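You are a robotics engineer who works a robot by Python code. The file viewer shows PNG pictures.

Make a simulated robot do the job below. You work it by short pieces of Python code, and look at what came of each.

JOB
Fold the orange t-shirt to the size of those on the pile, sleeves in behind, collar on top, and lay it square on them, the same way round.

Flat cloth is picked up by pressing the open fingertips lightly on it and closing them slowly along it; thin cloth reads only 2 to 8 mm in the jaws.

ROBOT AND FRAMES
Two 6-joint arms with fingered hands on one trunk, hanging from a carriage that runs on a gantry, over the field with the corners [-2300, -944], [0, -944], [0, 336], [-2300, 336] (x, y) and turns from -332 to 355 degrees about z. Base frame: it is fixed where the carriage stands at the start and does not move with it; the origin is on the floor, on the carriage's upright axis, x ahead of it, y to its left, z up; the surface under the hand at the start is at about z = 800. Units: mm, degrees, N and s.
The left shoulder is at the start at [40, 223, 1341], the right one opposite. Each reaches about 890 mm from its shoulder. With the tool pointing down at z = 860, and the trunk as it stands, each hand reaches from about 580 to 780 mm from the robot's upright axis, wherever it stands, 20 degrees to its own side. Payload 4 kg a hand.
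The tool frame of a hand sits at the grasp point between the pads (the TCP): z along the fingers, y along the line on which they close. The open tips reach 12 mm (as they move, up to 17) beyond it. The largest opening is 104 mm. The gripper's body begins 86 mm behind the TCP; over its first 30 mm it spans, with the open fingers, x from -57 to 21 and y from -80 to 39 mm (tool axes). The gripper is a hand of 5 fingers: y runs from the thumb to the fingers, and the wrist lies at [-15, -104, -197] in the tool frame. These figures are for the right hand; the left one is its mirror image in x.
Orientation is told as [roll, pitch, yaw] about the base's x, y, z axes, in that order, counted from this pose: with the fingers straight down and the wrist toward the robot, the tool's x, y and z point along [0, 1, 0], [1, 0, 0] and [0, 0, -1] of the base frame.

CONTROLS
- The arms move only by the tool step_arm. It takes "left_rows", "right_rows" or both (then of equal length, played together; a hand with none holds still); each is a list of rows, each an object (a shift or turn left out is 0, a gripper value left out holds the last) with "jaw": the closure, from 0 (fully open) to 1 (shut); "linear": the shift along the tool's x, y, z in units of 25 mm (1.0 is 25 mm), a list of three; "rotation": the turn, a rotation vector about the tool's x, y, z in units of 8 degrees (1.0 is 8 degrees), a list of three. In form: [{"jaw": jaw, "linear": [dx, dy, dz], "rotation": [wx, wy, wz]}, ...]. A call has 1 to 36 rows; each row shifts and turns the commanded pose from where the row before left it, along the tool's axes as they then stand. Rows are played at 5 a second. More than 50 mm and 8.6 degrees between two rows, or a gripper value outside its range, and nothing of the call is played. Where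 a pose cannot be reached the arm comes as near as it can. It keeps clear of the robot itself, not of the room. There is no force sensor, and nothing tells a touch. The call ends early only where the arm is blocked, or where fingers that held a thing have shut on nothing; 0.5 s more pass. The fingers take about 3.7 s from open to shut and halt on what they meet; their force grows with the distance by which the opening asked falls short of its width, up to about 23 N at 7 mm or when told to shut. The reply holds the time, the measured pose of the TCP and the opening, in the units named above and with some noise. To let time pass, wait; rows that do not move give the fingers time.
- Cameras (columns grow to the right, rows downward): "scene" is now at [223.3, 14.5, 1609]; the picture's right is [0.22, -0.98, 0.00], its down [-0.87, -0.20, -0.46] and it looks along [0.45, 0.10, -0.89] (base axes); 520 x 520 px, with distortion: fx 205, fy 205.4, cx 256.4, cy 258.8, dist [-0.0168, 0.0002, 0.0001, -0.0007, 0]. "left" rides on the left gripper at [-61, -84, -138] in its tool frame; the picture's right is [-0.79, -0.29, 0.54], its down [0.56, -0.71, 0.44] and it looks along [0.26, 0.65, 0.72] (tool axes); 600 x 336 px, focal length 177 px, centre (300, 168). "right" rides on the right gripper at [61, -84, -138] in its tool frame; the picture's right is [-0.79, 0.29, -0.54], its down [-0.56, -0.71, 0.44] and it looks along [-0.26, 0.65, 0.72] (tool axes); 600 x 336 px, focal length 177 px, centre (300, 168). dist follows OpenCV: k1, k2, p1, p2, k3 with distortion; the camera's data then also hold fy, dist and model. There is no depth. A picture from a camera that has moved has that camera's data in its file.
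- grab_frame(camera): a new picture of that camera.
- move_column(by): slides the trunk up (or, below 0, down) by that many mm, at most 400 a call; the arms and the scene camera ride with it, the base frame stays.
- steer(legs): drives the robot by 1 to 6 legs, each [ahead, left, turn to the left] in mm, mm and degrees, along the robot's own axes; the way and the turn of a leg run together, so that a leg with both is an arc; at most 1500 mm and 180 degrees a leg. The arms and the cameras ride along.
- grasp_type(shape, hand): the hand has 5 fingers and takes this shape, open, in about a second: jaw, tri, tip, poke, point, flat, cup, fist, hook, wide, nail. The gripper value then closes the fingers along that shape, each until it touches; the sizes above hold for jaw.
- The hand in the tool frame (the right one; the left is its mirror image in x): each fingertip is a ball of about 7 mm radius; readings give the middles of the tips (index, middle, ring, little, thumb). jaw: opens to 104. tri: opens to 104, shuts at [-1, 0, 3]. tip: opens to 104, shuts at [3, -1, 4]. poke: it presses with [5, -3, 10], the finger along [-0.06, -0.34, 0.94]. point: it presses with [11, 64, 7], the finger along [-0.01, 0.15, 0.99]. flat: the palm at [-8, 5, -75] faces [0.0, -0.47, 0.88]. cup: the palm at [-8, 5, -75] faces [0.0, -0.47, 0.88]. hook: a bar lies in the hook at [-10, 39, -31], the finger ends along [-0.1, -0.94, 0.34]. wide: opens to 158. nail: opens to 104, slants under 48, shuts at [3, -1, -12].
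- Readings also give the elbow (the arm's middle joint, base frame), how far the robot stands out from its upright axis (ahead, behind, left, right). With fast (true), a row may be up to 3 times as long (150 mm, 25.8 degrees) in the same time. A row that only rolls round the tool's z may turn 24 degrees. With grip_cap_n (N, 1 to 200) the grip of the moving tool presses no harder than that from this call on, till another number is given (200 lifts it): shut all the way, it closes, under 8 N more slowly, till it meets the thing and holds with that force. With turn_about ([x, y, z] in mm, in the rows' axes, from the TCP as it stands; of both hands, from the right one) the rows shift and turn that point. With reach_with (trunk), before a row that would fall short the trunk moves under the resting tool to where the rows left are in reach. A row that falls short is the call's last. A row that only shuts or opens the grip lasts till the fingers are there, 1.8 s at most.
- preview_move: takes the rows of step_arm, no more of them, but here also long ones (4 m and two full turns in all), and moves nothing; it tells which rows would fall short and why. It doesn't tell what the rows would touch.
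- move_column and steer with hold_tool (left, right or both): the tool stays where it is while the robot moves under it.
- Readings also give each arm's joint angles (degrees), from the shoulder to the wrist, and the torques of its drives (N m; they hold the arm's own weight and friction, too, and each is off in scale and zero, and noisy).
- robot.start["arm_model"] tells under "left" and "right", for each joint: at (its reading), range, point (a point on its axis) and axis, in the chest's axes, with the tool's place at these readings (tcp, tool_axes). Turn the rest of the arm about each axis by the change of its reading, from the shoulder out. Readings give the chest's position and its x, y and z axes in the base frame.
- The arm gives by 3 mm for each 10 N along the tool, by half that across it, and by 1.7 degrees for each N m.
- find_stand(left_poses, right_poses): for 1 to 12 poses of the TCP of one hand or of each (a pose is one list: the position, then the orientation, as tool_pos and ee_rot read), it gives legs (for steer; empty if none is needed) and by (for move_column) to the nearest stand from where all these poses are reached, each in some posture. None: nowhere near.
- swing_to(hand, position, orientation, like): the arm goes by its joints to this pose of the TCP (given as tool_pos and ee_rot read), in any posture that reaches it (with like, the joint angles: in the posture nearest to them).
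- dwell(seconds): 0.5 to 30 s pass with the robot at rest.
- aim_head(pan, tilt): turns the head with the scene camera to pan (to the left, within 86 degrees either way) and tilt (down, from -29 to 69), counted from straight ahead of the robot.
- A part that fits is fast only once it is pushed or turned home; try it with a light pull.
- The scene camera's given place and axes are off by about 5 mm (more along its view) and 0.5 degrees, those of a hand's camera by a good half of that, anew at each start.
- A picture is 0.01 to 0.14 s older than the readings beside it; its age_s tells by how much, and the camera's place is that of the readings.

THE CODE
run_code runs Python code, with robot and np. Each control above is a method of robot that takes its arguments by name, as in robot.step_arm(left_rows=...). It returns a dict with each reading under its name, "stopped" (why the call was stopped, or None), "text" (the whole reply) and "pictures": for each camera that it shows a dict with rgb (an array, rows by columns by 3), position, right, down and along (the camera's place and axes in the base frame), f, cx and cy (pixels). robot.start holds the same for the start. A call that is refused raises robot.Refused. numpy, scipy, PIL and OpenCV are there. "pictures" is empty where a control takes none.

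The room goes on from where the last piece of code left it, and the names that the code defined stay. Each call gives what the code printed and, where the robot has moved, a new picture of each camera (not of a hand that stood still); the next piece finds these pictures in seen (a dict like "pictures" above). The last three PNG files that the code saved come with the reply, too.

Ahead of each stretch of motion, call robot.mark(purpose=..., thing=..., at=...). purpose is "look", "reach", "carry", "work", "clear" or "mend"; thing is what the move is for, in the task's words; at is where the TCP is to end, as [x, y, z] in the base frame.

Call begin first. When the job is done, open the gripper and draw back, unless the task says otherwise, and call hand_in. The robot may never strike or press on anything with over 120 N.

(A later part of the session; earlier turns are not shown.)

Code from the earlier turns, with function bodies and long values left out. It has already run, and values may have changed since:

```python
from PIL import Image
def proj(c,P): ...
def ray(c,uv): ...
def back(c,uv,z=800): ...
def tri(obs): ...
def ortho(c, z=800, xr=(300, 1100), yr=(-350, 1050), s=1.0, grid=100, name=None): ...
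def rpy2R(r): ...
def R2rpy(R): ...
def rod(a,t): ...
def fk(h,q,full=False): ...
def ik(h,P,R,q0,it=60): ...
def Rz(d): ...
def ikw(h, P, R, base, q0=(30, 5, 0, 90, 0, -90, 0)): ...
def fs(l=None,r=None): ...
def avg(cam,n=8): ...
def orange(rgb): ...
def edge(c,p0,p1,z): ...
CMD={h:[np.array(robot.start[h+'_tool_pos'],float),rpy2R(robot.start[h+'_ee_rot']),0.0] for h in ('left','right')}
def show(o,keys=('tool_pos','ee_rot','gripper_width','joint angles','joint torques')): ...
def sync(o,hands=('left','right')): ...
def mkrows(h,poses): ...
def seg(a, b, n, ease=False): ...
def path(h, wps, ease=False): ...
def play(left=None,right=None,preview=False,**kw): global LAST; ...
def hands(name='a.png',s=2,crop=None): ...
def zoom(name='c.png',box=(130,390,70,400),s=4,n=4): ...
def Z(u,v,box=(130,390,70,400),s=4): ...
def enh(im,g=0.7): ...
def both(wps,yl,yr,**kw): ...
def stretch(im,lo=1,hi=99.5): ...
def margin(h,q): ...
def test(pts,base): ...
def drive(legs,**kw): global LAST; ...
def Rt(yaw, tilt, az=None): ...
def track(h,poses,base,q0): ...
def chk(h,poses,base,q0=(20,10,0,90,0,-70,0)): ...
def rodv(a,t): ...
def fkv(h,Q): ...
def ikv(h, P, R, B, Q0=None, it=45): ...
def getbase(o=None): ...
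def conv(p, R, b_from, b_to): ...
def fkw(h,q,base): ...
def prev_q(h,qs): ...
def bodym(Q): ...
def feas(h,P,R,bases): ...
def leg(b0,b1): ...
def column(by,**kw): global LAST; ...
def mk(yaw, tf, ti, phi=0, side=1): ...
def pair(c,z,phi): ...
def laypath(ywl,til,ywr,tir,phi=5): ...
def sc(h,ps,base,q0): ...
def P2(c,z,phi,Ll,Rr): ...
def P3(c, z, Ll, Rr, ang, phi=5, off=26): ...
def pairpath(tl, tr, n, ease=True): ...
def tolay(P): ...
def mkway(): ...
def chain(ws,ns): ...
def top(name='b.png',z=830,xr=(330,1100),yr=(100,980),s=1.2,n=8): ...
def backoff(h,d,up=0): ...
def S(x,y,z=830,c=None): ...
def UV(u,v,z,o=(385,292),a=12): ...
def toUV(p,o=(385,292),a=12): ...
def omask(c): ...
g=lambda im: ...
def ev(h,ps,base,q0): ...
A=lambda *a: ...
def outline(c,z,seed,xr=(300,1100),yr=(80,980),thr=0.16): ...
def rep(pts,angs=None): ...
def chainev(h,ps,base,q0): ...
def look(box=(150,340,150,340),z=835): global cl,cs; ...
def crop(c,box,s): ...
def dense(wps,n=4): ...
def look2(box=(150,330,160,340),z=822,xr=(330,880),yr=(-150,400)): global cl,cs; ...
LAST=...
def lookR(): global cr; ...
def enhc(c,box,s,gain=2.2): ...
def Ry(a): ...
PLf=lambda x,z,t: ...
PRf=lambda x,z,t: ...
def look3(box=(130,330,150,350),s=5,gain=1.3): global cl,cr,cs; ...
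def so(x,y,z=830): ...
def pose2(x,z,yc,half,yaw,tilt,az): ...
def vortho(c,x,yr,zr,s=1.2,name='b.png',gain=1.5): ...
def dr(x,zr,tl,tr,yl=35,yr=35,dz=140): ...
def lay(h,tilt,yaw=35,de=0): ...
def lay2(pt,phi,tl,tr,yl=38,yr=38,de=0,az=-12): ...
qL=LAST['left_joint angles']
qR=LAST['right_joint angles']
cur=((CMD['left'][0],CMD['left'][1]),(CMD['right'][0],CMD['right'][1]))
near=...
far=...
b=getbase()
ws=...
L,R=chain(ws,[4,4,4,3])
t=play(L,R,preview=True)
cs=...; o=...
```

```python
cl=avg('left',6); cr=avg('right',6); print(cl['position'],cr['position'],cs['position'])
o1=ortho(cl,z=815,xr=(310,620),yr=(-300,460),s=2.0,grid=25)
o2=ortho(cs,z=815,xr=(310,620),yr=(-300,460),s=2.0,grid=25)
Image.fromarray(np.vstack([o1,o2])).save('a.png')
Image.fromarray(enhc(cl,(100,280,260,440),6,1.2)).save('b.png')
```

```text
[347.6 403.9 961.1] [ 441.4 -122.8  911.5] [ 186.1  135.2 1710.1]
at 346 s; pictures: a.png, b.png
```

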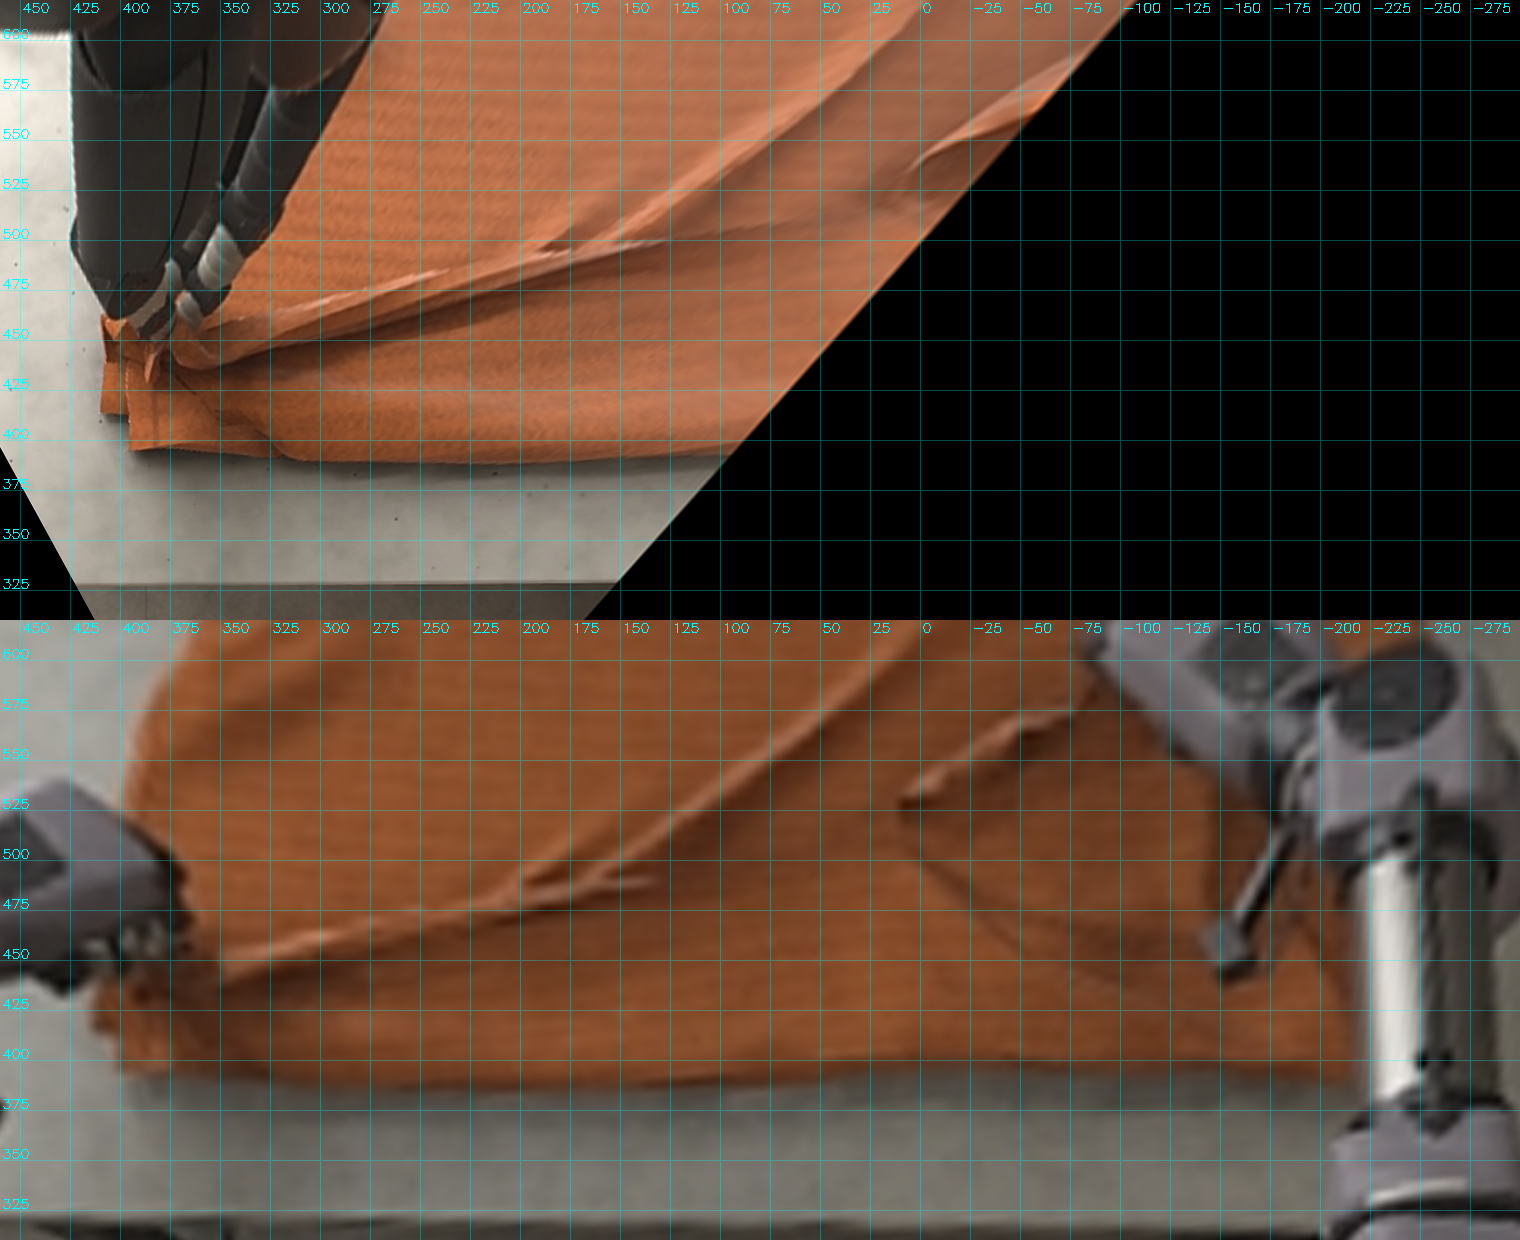

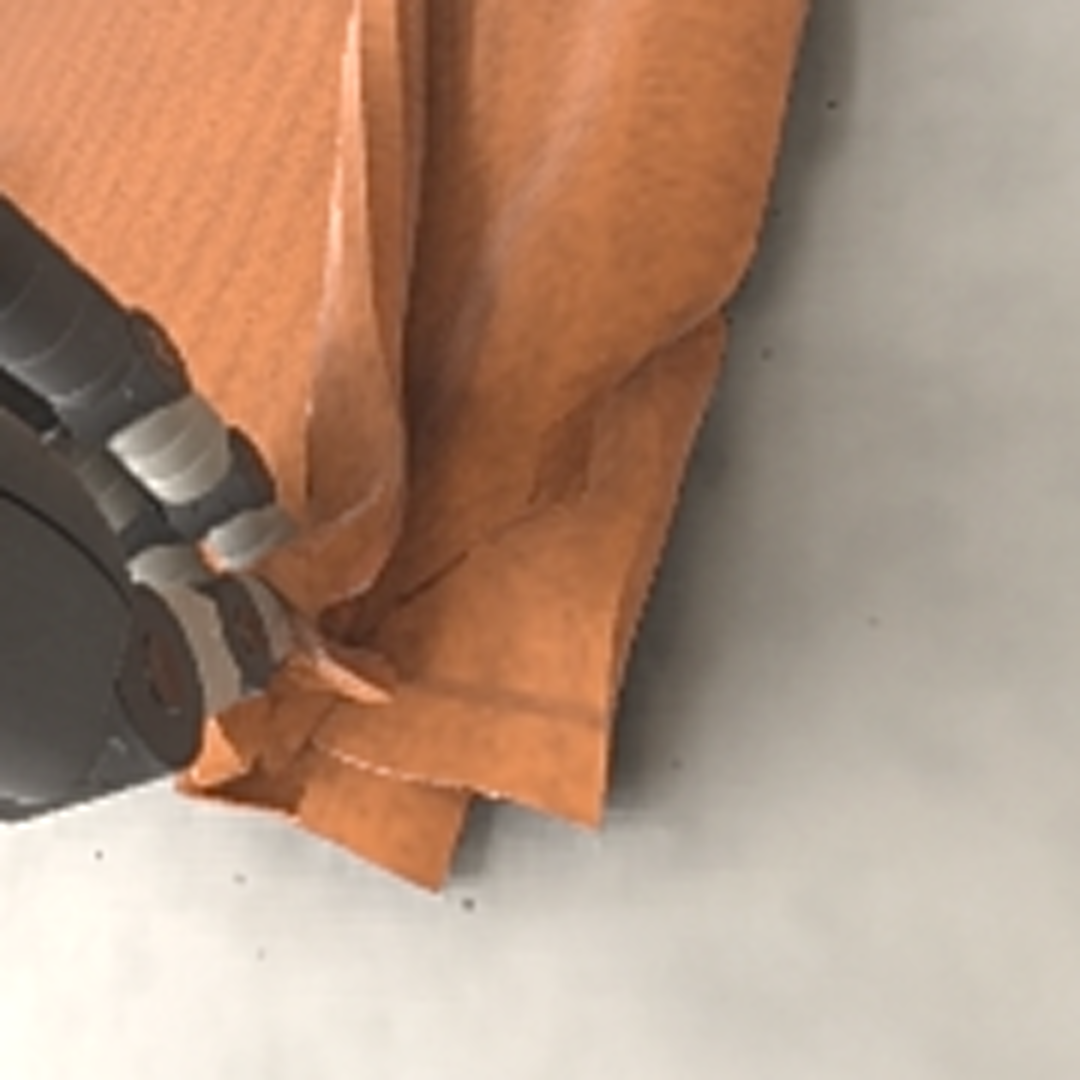

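```python
robot.mark(purpose='work',thing='orange t-shirt',at=[545,-106,830])
ws=[((A(432,384,845),Rt(-48,0)),(A(530,-108,935),Rt(45,20,0))),
    ((A(405,384,856),Rt(-48,0)),(A(425,-110,976),Rt(45,15,0))),
    ((A(422,384,846),Rt(-48,0)),(A(492,-108,933),Rt(45,18,0))),
    ((A(432,384,834),Rt(-48,0)),(A(531,-106,876),Rt(45,22,0))),
    ((A(436,384,823),Rt(-48,0)),(A(545,-106,828),Rt(45,22,0)))]
L,R=chain(ws,[3,4,3,2,2])
t=play(L,R,preview=True); print(t[:100])
if 'fall short' not in t:
    o=play(L,R); show(o)
    cs=avg('scene',8); hands('a.png',1.6); ortho(cs,z=815,xr=(300,900),yr=(-330,460),s=1.8,grid=50,name='b.png')
```

```text
every row is in reach
left fingertips at the last pose, as now bent (base frame): [[439.0, 372.0, 81
t 349.4 stopped None base [-45.6, 131.2, -0.3] chest [-42.3, 130.3, 1438.6]
  left [436.2, 383.9, 823.6] [-0.1, 0.0, -48.0] 2.0 [8.0, 8.7, 0.0, 77.6, 39.6, -63.4, -58.2] [11.06, 2.18, 0.94, 7.66, -0.22, 0.59, -0.1] | cmd [436. 384. 823.]
  right [545.1, -106.4, 827.7] [-15.8, -15.5, 47.3] 2.0 [17.4, 6.0, 0.0, 61.3, 52.7, -39.9, -80.2] [12.58, 2.42, 0.2, 7.05, -0.19, 0.38, 0.09] | cmd [ 545. -106.  828.]
at 349 s; pictures: scene, right, left, a.png, b.png
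```

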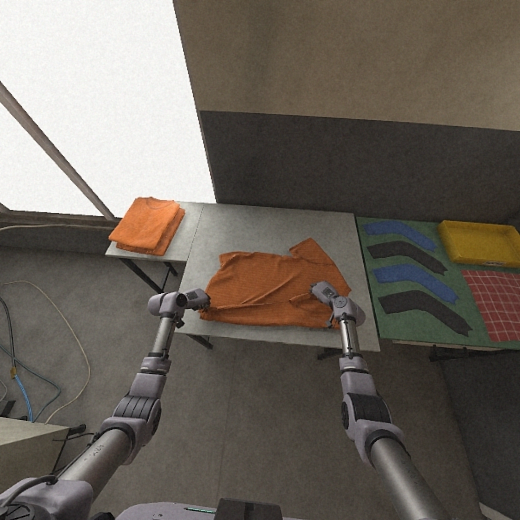

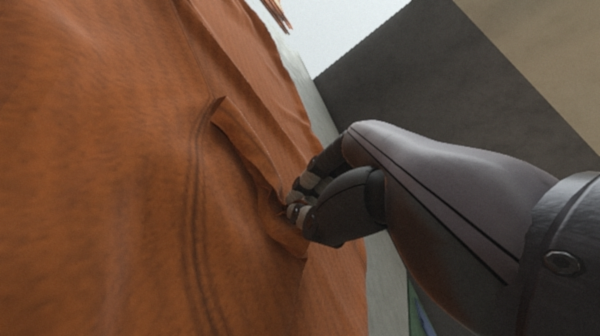

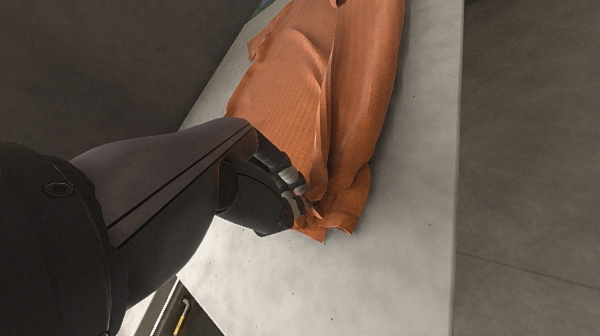

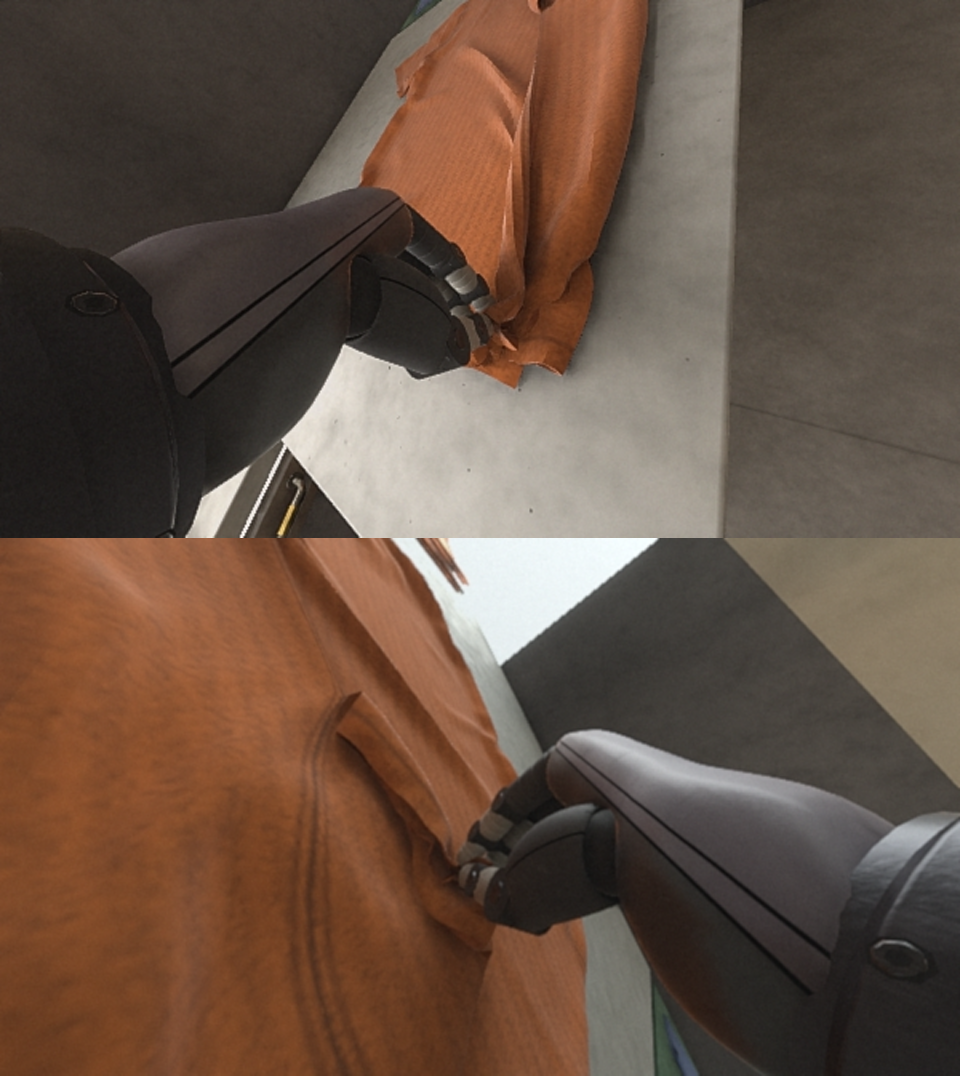

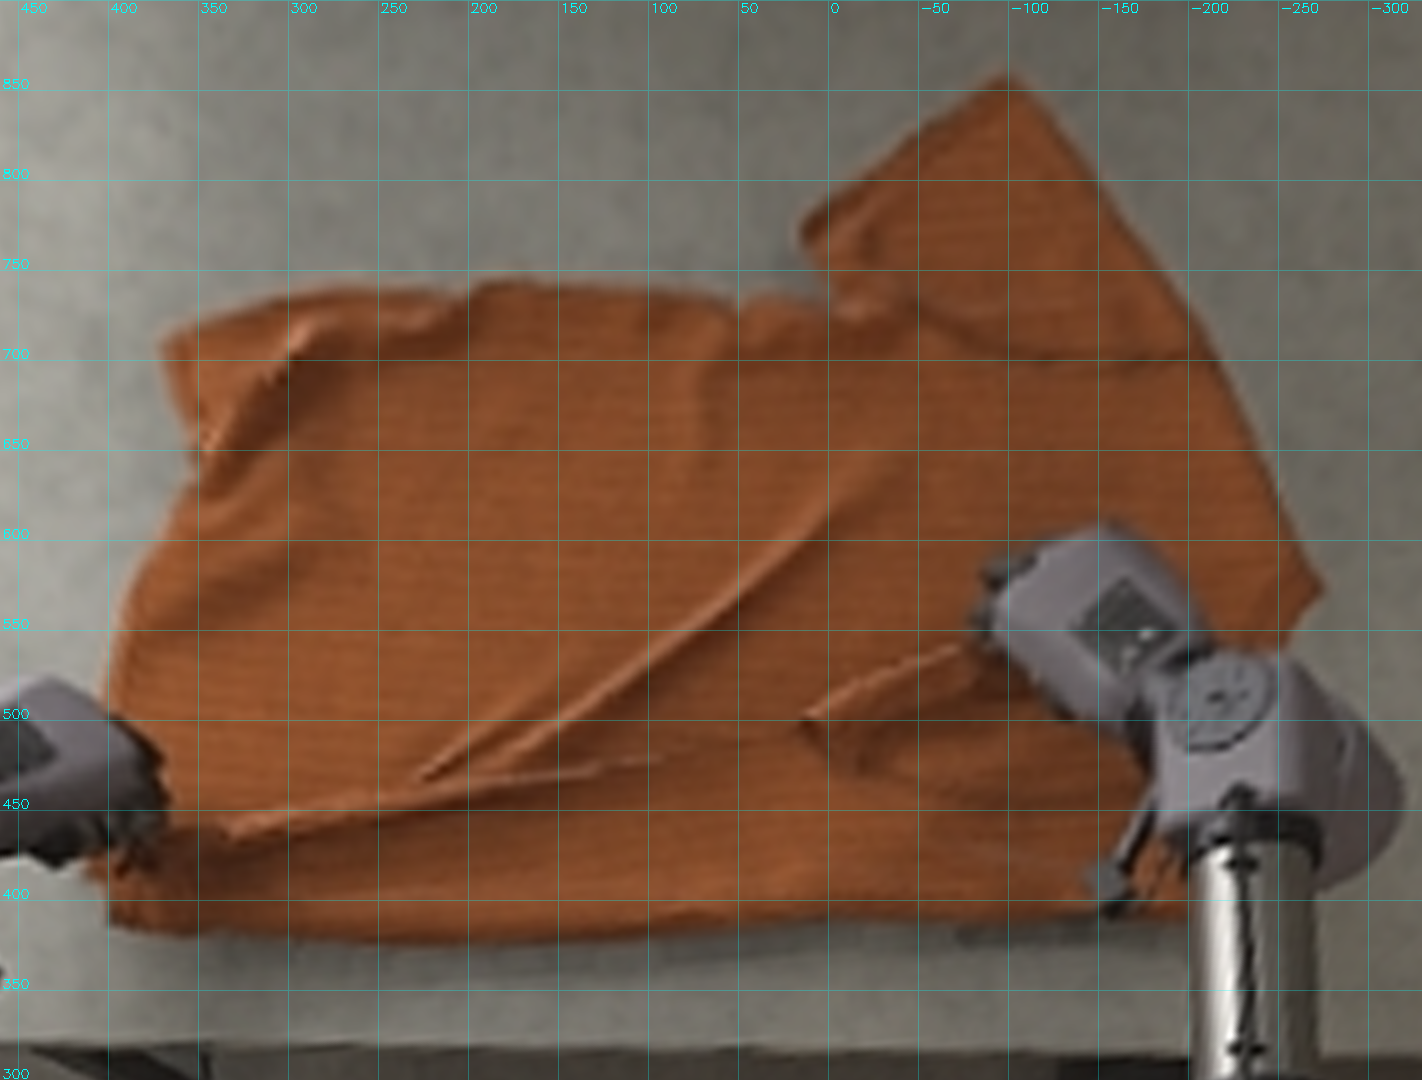

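```python
robot.mark(purpose='work',thing='orange t-shirt',at=[548,-106,830])
ws=[((A(425,384,848),Rt(-48,0)),(A(490,-108,965),Rt(45,18,0))),
    ((A(392,380,876),Rt(-48,0)),(A(385,-112,1040),Rt(45,10,0))),
    ((A(376,380,878),Rt(-48,0)),(A(338,-114,1018),Rt(45,5,0))),
    ((A(385,382,868),Rt(-48,0)),(A(385,-112,995),Rt(45,10,0))),
    ((A(412,384,855),Rt(-48,0)),(A(470,-108,950),Rt(45,18,0))),
    ((A(432,384,838),Rt(-48,0)),(A(528,-106,885),Rt(45,22,0))),
    ((A(440,384,823),Rt(-48,0)),(A(552,-106,830),Rt(45,22,0)))]
L,R=chain(ws,[4,3,3,3,3,3,2])
t=play(L,R,preview=True); print(t[:100])
if 'fall short' not in t:
    o=play(L,R); show(o)
    cs=avg('scene',8); hands('a.png',1.6); ortho(cs,z=815,xr=(300,900),yr=(-330,460),s=1.8,grid=50,name='b.png')
```

```text
every row is in reach
left fingertips at the last pose, as now bent (base frame): [[443.0, 372.0, 81
t 354.1 stopped None base [-45.6, 131.2, -0.3] chest [-42.3, 130.3, 1438.6]
  left [440.2, 383.6, 823.2] [-0.1, 0.0, -48.0] 2.0 [8.8, 8.6, 0.0, 76.5, 39.6, -63.3, -58.4] [11.29, 1.92, 0.89, 7.5, -0.25, 0.69, -0.08] | cmd [440. 384. 823.]
  right [552.4, -106.6, 829.7] [-15.9, -15.5, 47.2] 1.7 [18.8, 5.9, 0.0, 59.6, 52.7, -39.7, -80.5] [13.0, 2.32, 0.23, 7.13, -0.19, 0.41, 0.11] | cmd [ 552. -106.  830.]
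at 354 s; pictures: scene, right, left, a.png, b.png
```

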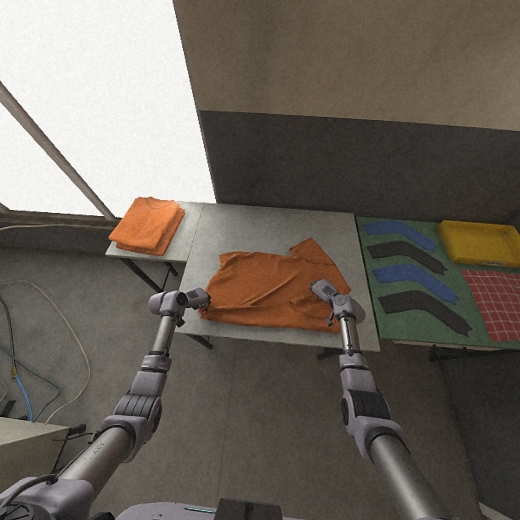

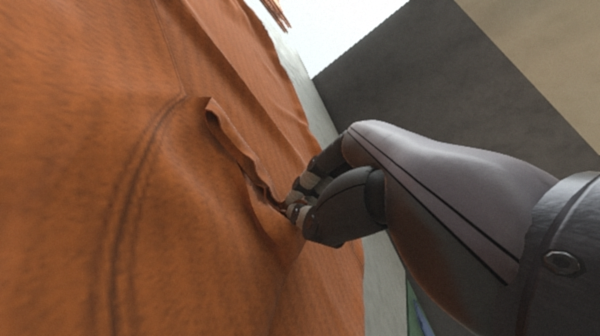

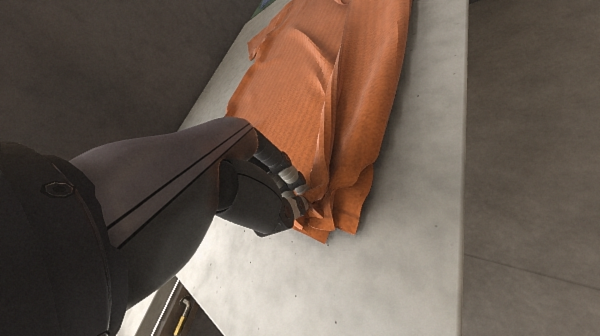

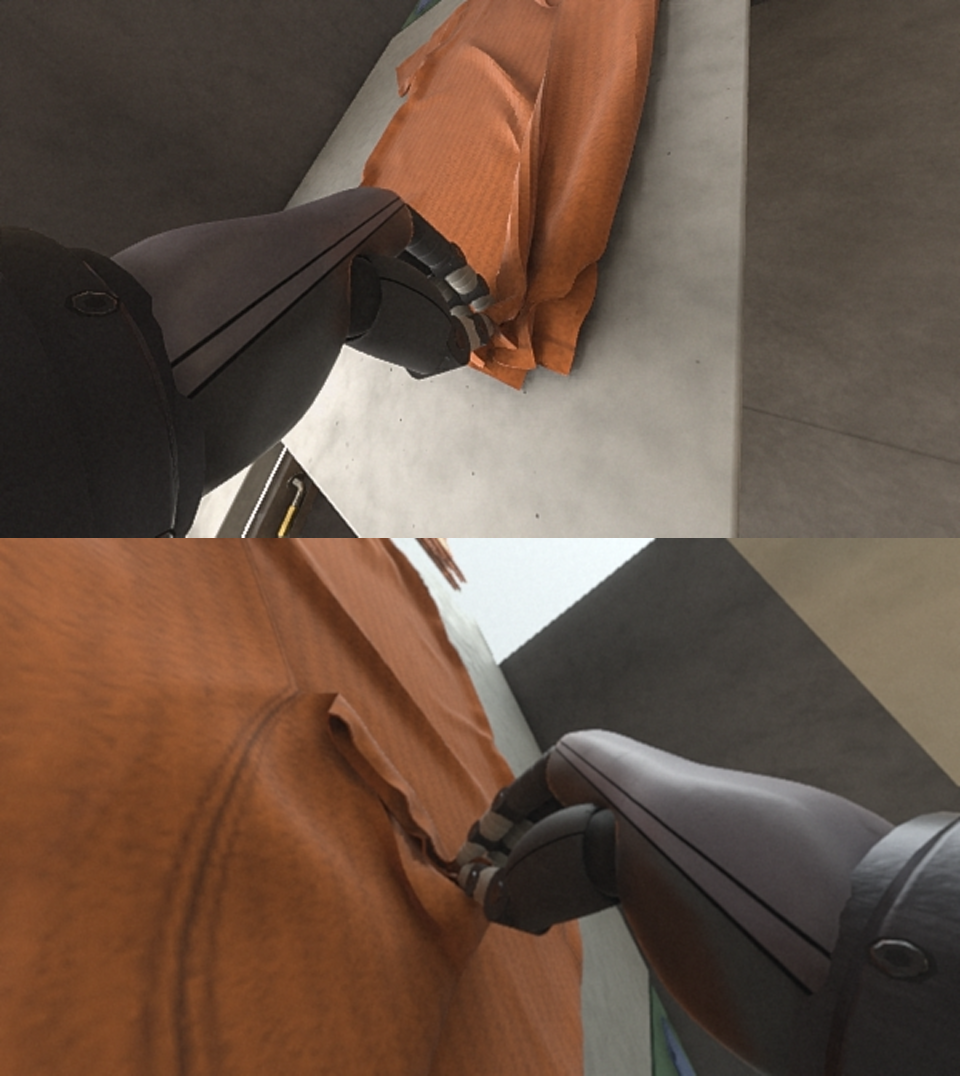

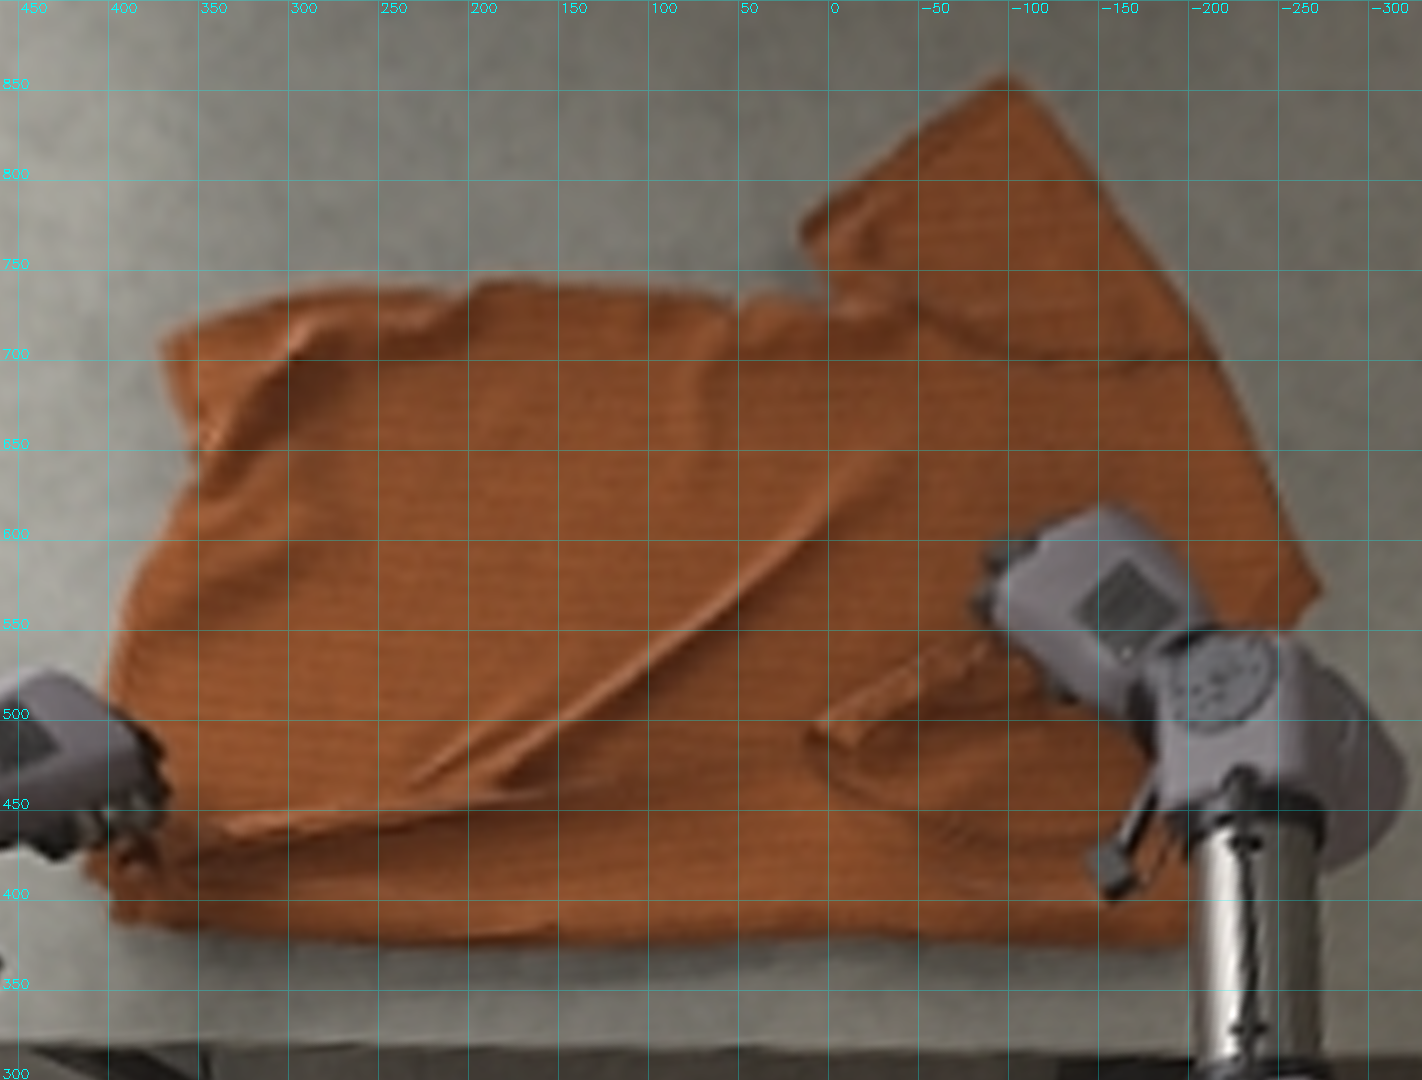

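```python
robot.mark(purpose='clear',thing='orange t-shirt',at=[600,-110,920])
L=path('left',[(A(463,386,826),None,None,3),(None,None,0.72,5),(A(468,388,850),None,0.65,2),(A(490,385,915),Rt(-42,5,0),0.55,3)])
R=path('right',[(A(572,-106,830),None,None,3),(None,None,0.72,5),(A(570,-108,855),None,0.65,2),(A(590,-112,935),Rt(38,25,0),0.55,3)])
t=play(L,R,preview=True); print(t[:100])
if 'fall short' not in t:
    o=play(L,R); show(o)
    cs=avg('scene',8); hands('a.png',1.6); ortho(cs,z=808,xr=(300,900),yr=(-330,460),s=1.8,grid=50,name='b.png')
```

```text
every row is in reach
left fingertips at the last pose, as now bent (base frame): [[495.0, 374.0, 91
t 358.5 stopped None base [-45.6, 131.2, -0.3] chest [-42.2, 130.4, 1438.5]
  left [490.2, 385.3, 915.1] [3.3, -3.6, -42.2] 46.2 [10.7, 8.9, 0.0, 89.0, 34.6, -67.7, -46.1] [12.99, 2.77, 0.58, 8.0, -0.11, 0.94, -0.14] | cmd [490. 385. 915.]
  right [590.5, -112.1, 935.5] [-16.0, -19.3, 40.9] 45.5 [17.7, 5.4, 0.0, 77.3, 38.7, -45.1, -58.1] [13.91, 2.24, 0.14, 7.38, -0.25, 0.69, 0.02] | cmd [ 590. -112.  935.]
at 359 s; pictures: scene, right, left, a.png, b.png
```

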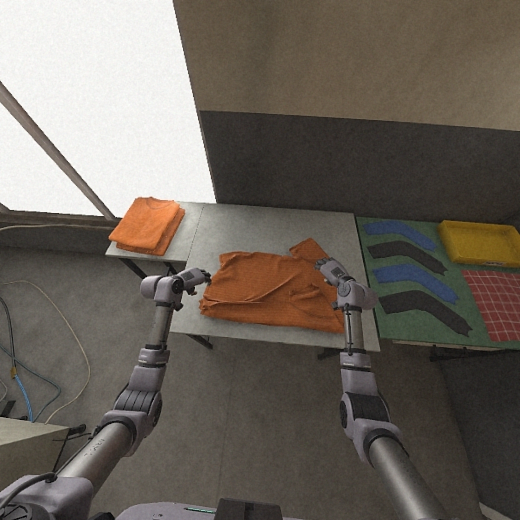

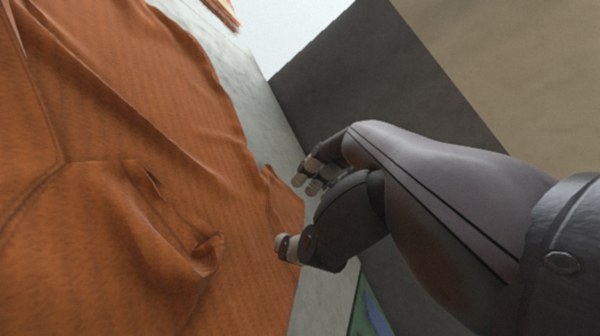

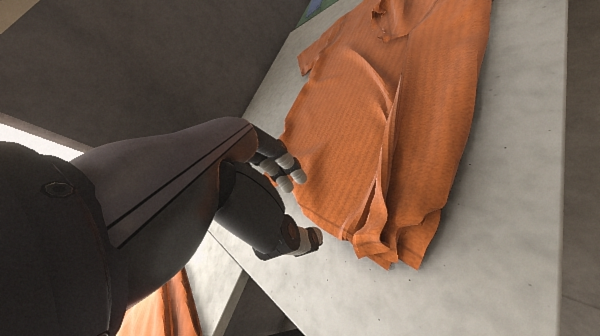

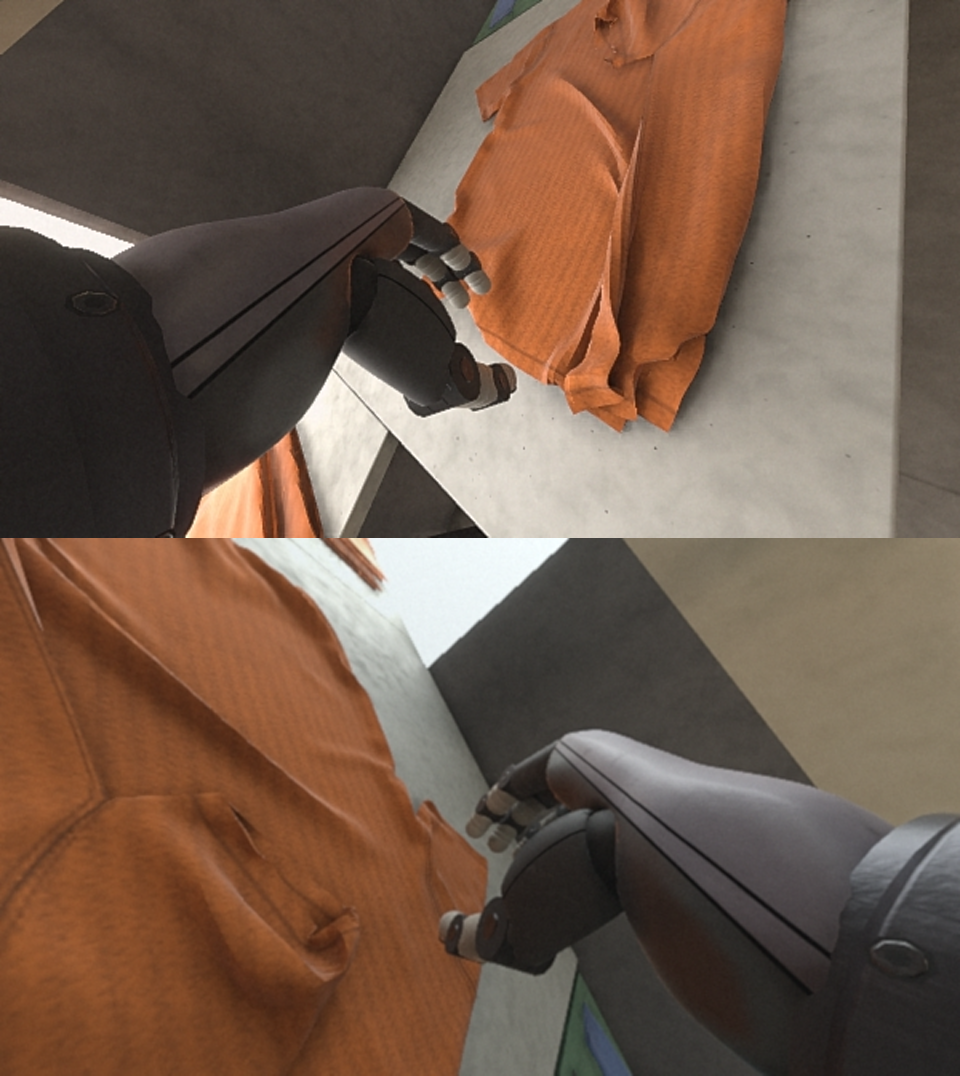

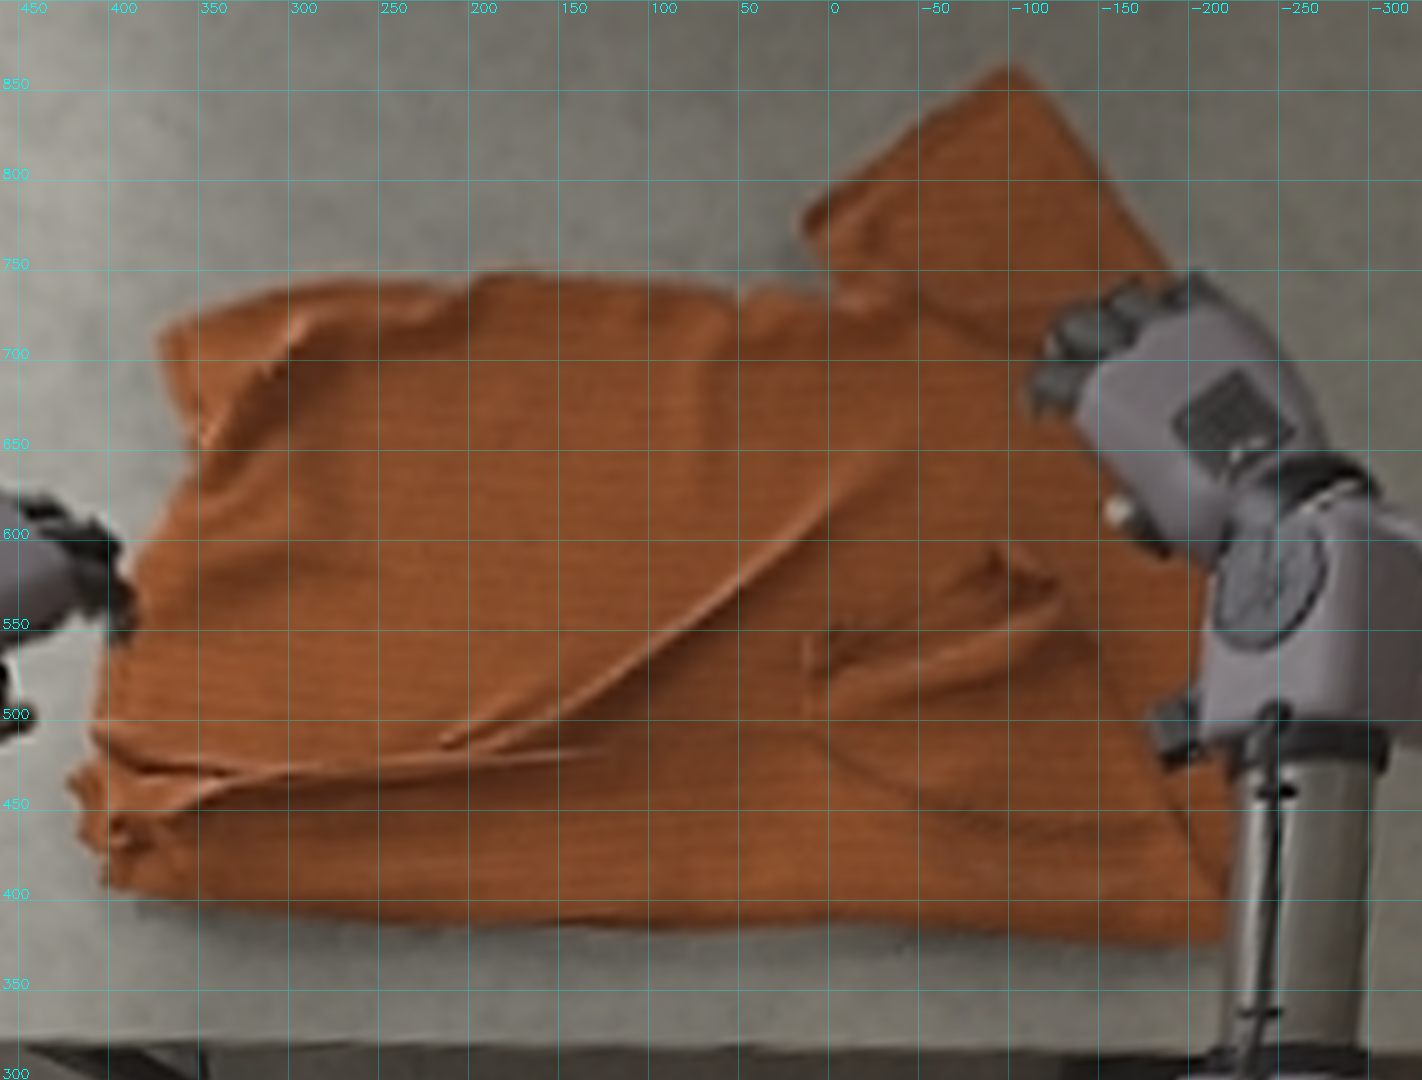

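```python
qL=LAST['left_joint angles'];qR=LAST['right_joint angles']
import itertools,time
t0=time.time()
res=[]
for yb,hd,ch in itertools.product((20,60,100),(8,13,18),(1120,1180,1240)):
    base=(-3,yb,hd,ch)
    yl=0; yr=hd+5
    PL=[(A(715,346,812),Rt(yl,0)),(A(742,378,822),Rt(yl,5,0)),(A(640,380,898),Rt(-15,0)),(A(555,380,826),Rt(-25,0))]
    PR=[(A(825,-98,812),Rt(yr,4,hd)),(A(825,-98,860),Rt(yr,6,hd)),(A(650,-100,975),Rt(30,10,0)),(A(495,-100,832),Rt(45,0))]
    ml=ev('left',PL,base,qL)[0]; mr=ev('right',PR,base,qR)[0]
    res.append((min(ml.min(),mr.min()),base,ml.round(0),mr.round(0)))
res.sort(key=lambda r:-r[0])
for r in res[:10]: print(r)
print(time.time()-t0)
```

```text
(np.float64(10.10491380524519), (-3, 100, 8, 1120), array([12., 15., 16., 14.]), array([21., 28., 10., 12.]))
(np.float64(8.518921924456734), (-3, 60, 13, 1120), array([11., 14., 16., 15.]), array([31., 31.,  9., 11.]))
(np.float64(6.824101738666382), (-3, 100, 13, 1120), array([ 7., 10., 11.,  8.]), array([34., 35., 11., 11.]))
(np.float64(4.2678873944973645), (-3, 60, 8, 1120), array([16., 19., 19., 16.]), array([20., 24.,  9.,  4.]))
(np.float64(1.1325493975901821), (-3, 20, 8, 1120), array([20., 23., 20., 17.]), array([10., 20., 10.,  1.]))
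(np.float64(-1.239833305789155), (-3, 20, 13, 1120), array([15., -1., 21., 17.]), array([27., 27.,  8.,  4.]))
(np.float64(-2.462518404061892), (-3, 100, 13, 1180), array([ 8., -2., 10.,  7.]), array([25., 35., 19., 16.]))
(np.float64(-8.871074263896565), (-3, 60, 13, 1180), array([11., -9., 15., 13.]), array([25., 31., 16., 16.]))
(np.float64(-11.49904802497979), (-3, 100, 8, 1180), array([11., 15., 15., 12.]), array([-11.,  26.,  17.,  19.]))
(np.float64(-11.529389836530633), (-3, 100, 18, 1120), array([  3., -12.,   6.,   2.]), array([42., 43., 15., -5.]))
1.6265039443969727
at 359 s; pictures: none, as the robot has not moved
```

```python
robot.mark(purpose='reach',thing='orange t-shirt',at=[825,-98,812])
b=getbase(); o=drive([leg(b,(-4,100,8))]); show(o)
o=column(-298,hold_tool='both'); show(o)
RL=Rt(0,0); RR=Rt(13,4,8)
L=path('left',[(A(713,346,862),RL,0.52,8)])
R=path('right',[(A(822,-98,862),RR,0.57,8)])
L2=L+seg(L[-1],(A(713,346,811.6),RL,0.52),3); R2=R+seg(R[-1],(A(822,-98,811.6),RR,0.57),3)
t=play(L2,R2,preview=True); print(t[:500])
if 'fall short' not in t:
    o=play(L,R); show(o); cl=avg('left',4); cr=avg('right',4); cs=avg('scene',4)
    o1=ortho(cr,z=804,xr=(700,900),yr=(-200,20),s=3.5,grid=25)
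    o2=ortho(cl,z=805,xr=(580,780),yr=(220,440),s=3.5,grid=25)
    Image.fromarray(np.hstack([o2,o1])).save('a.png')
```

```text
t 359.9 stopped None base [-3.9, 100.1, 8.6] chest [-4.7, 100.3, 1438.6]
  left [484.0, 431.4, 914.8] [3.3, -3.6, -33.7] 46.5 [10.7, 8.9, 0.0, 88.9, 34.7, -67.7, -46.2] [12.86, 1.61, 0.83, 7.84, -0.25, 0.71, -0.07] | cmd [484.  431.4 914.8]
  right [657.2, -45.8, 935.6] [-16.1, -19.3, 49.5] 45.9 [17.7, 5.4, 0.0, 77.2, 38.8, -45.0, -58.3] [13.87, 2.18, 0.13, 7.27, -0.22, 0.66, 0.02] | cmd [657.2 -45.8 935.6]
t 364.8 stopped None base [-3.7, 100.0, 8.6] chest [-4.7, 100.2, 1142.8]
  left [483.7, 431.3, 915.1] [3.3, -3.6, -33.7] 46.5 [29.7, 16.0, 0.0, 119.3, 42.2, -108.2, -18.2] [14.63, 3.07, 0.72, 5.36, -0.2, 1.1, -0.09] | cmd [483.7 431.3 915.1]
  right [657.3, -45.7, 936.3] [-16.1, -19.4, 49.6] 45.9 [32.9, 7.6, 0.0, 109.0, 29.2, -85.6, -31.5] [15.06, 2.37, 0.21, 5.26, -0.27, 1.01, 0.03] | cmd [657.3 -45.7 936.3]
every row is in reach
left fingertips at the last pose, as now bent (base frame): [[743.0, 338.0, 807.0], [743.0, 356.0, 807.0], [744.0, 375.0, 810.0], [744.0, 396.0, 823.0], [682.0, 346.0, 808.0]]
right fingertips at the last pose, as now bent (base frame): [[849.0, -84.0, 809.0], [853.0, -101.0, 809.0], [858.0, -120.0, 812.0], [862.0, -140.0, 825.0], [791.0, -105.0, 805.0]]
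t 367.1 stopped None base [-3.8, 100.0, 8.6] chest [-4.8, 100.1, 1142.8]
  left [713.1, 346.0, 862.0] [0.1, -0.1, 0.2] 49.8 [56.8, -12.0, 0.0, 52.4, -6.8, -72.6, -0.4] [21.66, -3.0, 0.59, 8.58, -0.69, 0.99, -0.08] | cmd [713. 346. 862.]
  right [821.8, -98.1, 861.4] [-0.5, -3.8, 13.0] 45.5 [67.4, 4.9, 0.0, 31.7, 8.3, -58.8, -10.4] [21.92, 0.49, 0.23, 7.52, -0.88, 0.83, 0.03] | cmd [822. -98. 862.]
at 367 s; pictures: scene, right, left, a.png
```

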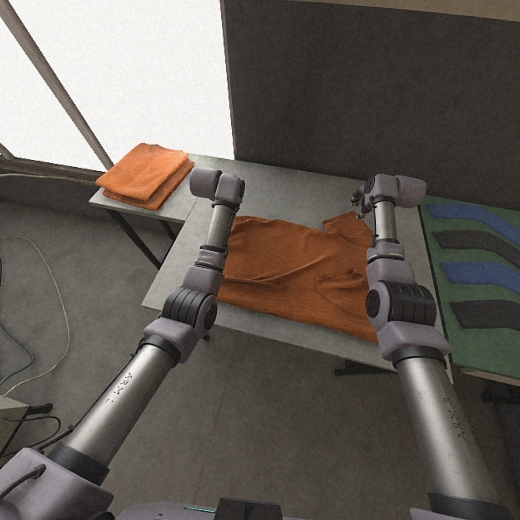

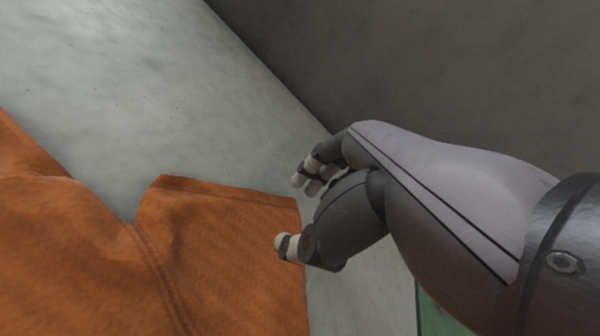

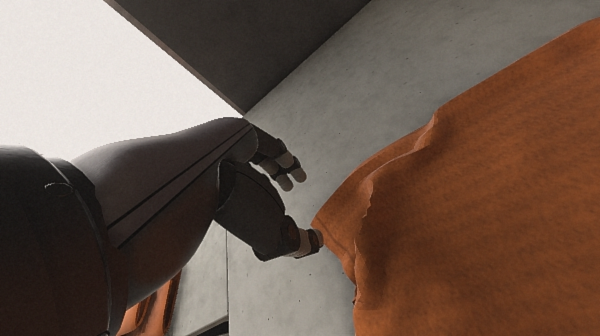

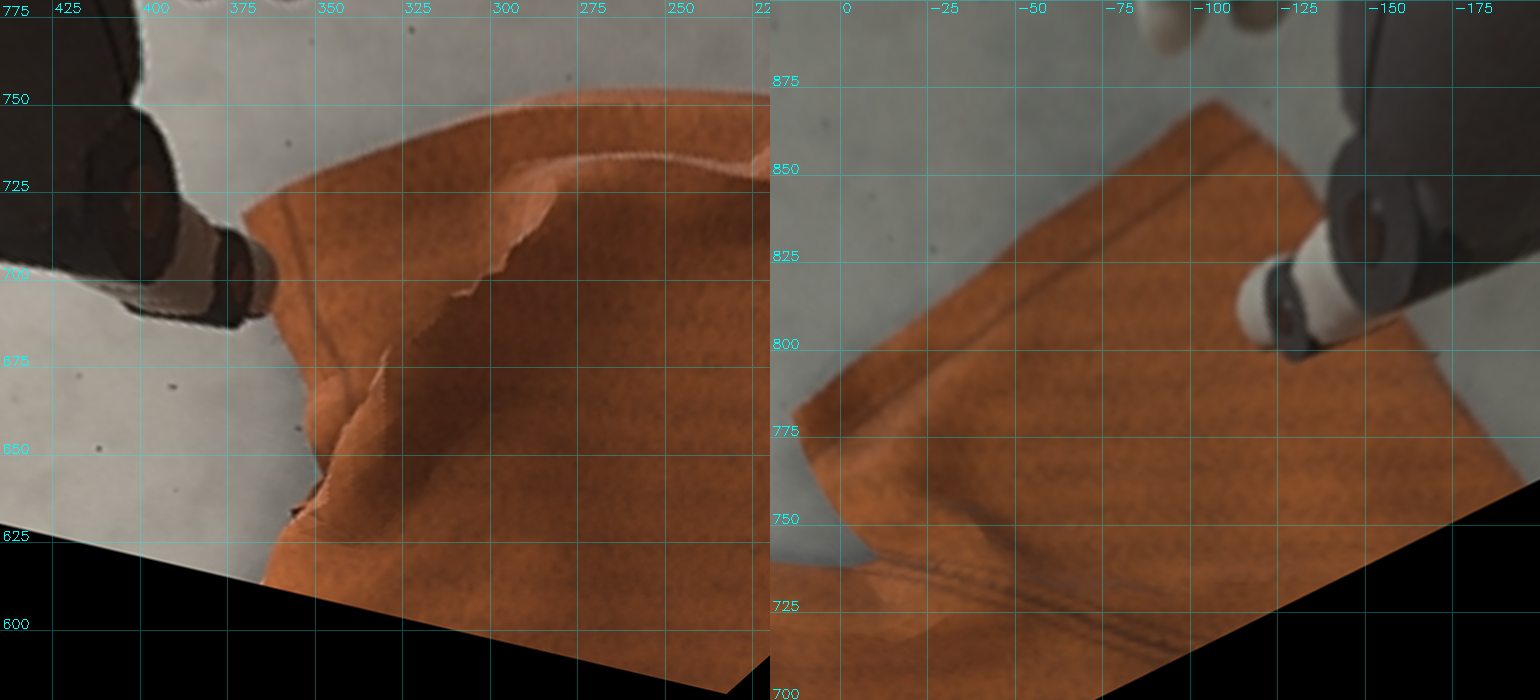

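```python
RR=Rt(13,1,8)
L=path('left',[(A(720,346,824),RL,0.52,2),(A(720,346,811.4),RL,0.52,2),(None,None,1.0,13),(None,None,None,2),(A(730,360,828),RL,None,3)])
R=path('right',[(A(825,-102,824),RR,0.56,2),(A(825,-102,811.4),RR,0.56,2),(None,None,1.0,13),(None,None,None,2),(A(818,-102,835),Rt(13,5,8),None,3)])
t=play(L,R,preview=True); print(t[:200])
if 'fall short' not in t:
    o=play(L,R); show(o); look3(box=(170,360,180,400),s=5)
```

```text
right hand would fall short: row 2 (row 2: the arm is stretched; short by 16.0 mm and 1.0 degrees; another posture of the arm reaches the last pose; with reach_with the robot looks for a place from wh
at 367 s; pictures: scene
```

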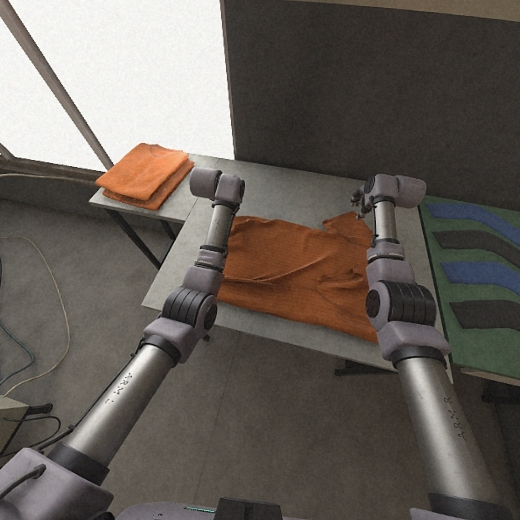

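```python
for xr_,tl_ in ((822,3),(818,2.5),(814,2.5),(810,2)):
    RR=Rt(13,tl_,8)
    R=path('right',[(A(xr_,-104,824),RR,0.56,2),(A(xr_,-104,811.4),RR,0.56,2),(None,None,1.0,13),(None,None,None,2),(A(xr_-7,-104,835),Rt(13,6,8),None,3)])
    t=play(L,R,preview=True); print(xr_,tl_,t[:80])
    if 'fall short' not in t:
        o=play(L,R); show(o); look3(box=(170,360,180,400),s=5); break
```

```text
822 3 every row is in reach
left fingertips at the last pose, as now bent (base frame)
t 373.9 stopped None base [-3.7, 100.0, 8.6] chest [-4.8, 100.3, 1139.6]
  left [729.9, 360.6, 827.3] [0.1, 0.0, 0.1] 4.6 [60.0, -10.0, 0.0, 40.4, -4.9, -63.7, -0.5] [22.34, -2.46, 0.91, 8.83, -0.8, 1.03, -0.1] | cmd [730. 360. 828.]
  right [814.9, -104.0, 833.7] [-0.7, -5.8, 13.0] 4.3 [61.1, 5.5, 0.0, 39.2, 9.3, -58.1, -10.6] [21.83, 1.8, 0.25, 7.84, -0.7, 0.68, -0.01] | cmd [ 815. -104.  835.]
at 374 s; pictures: scene, right, left, a.png, c.png
```

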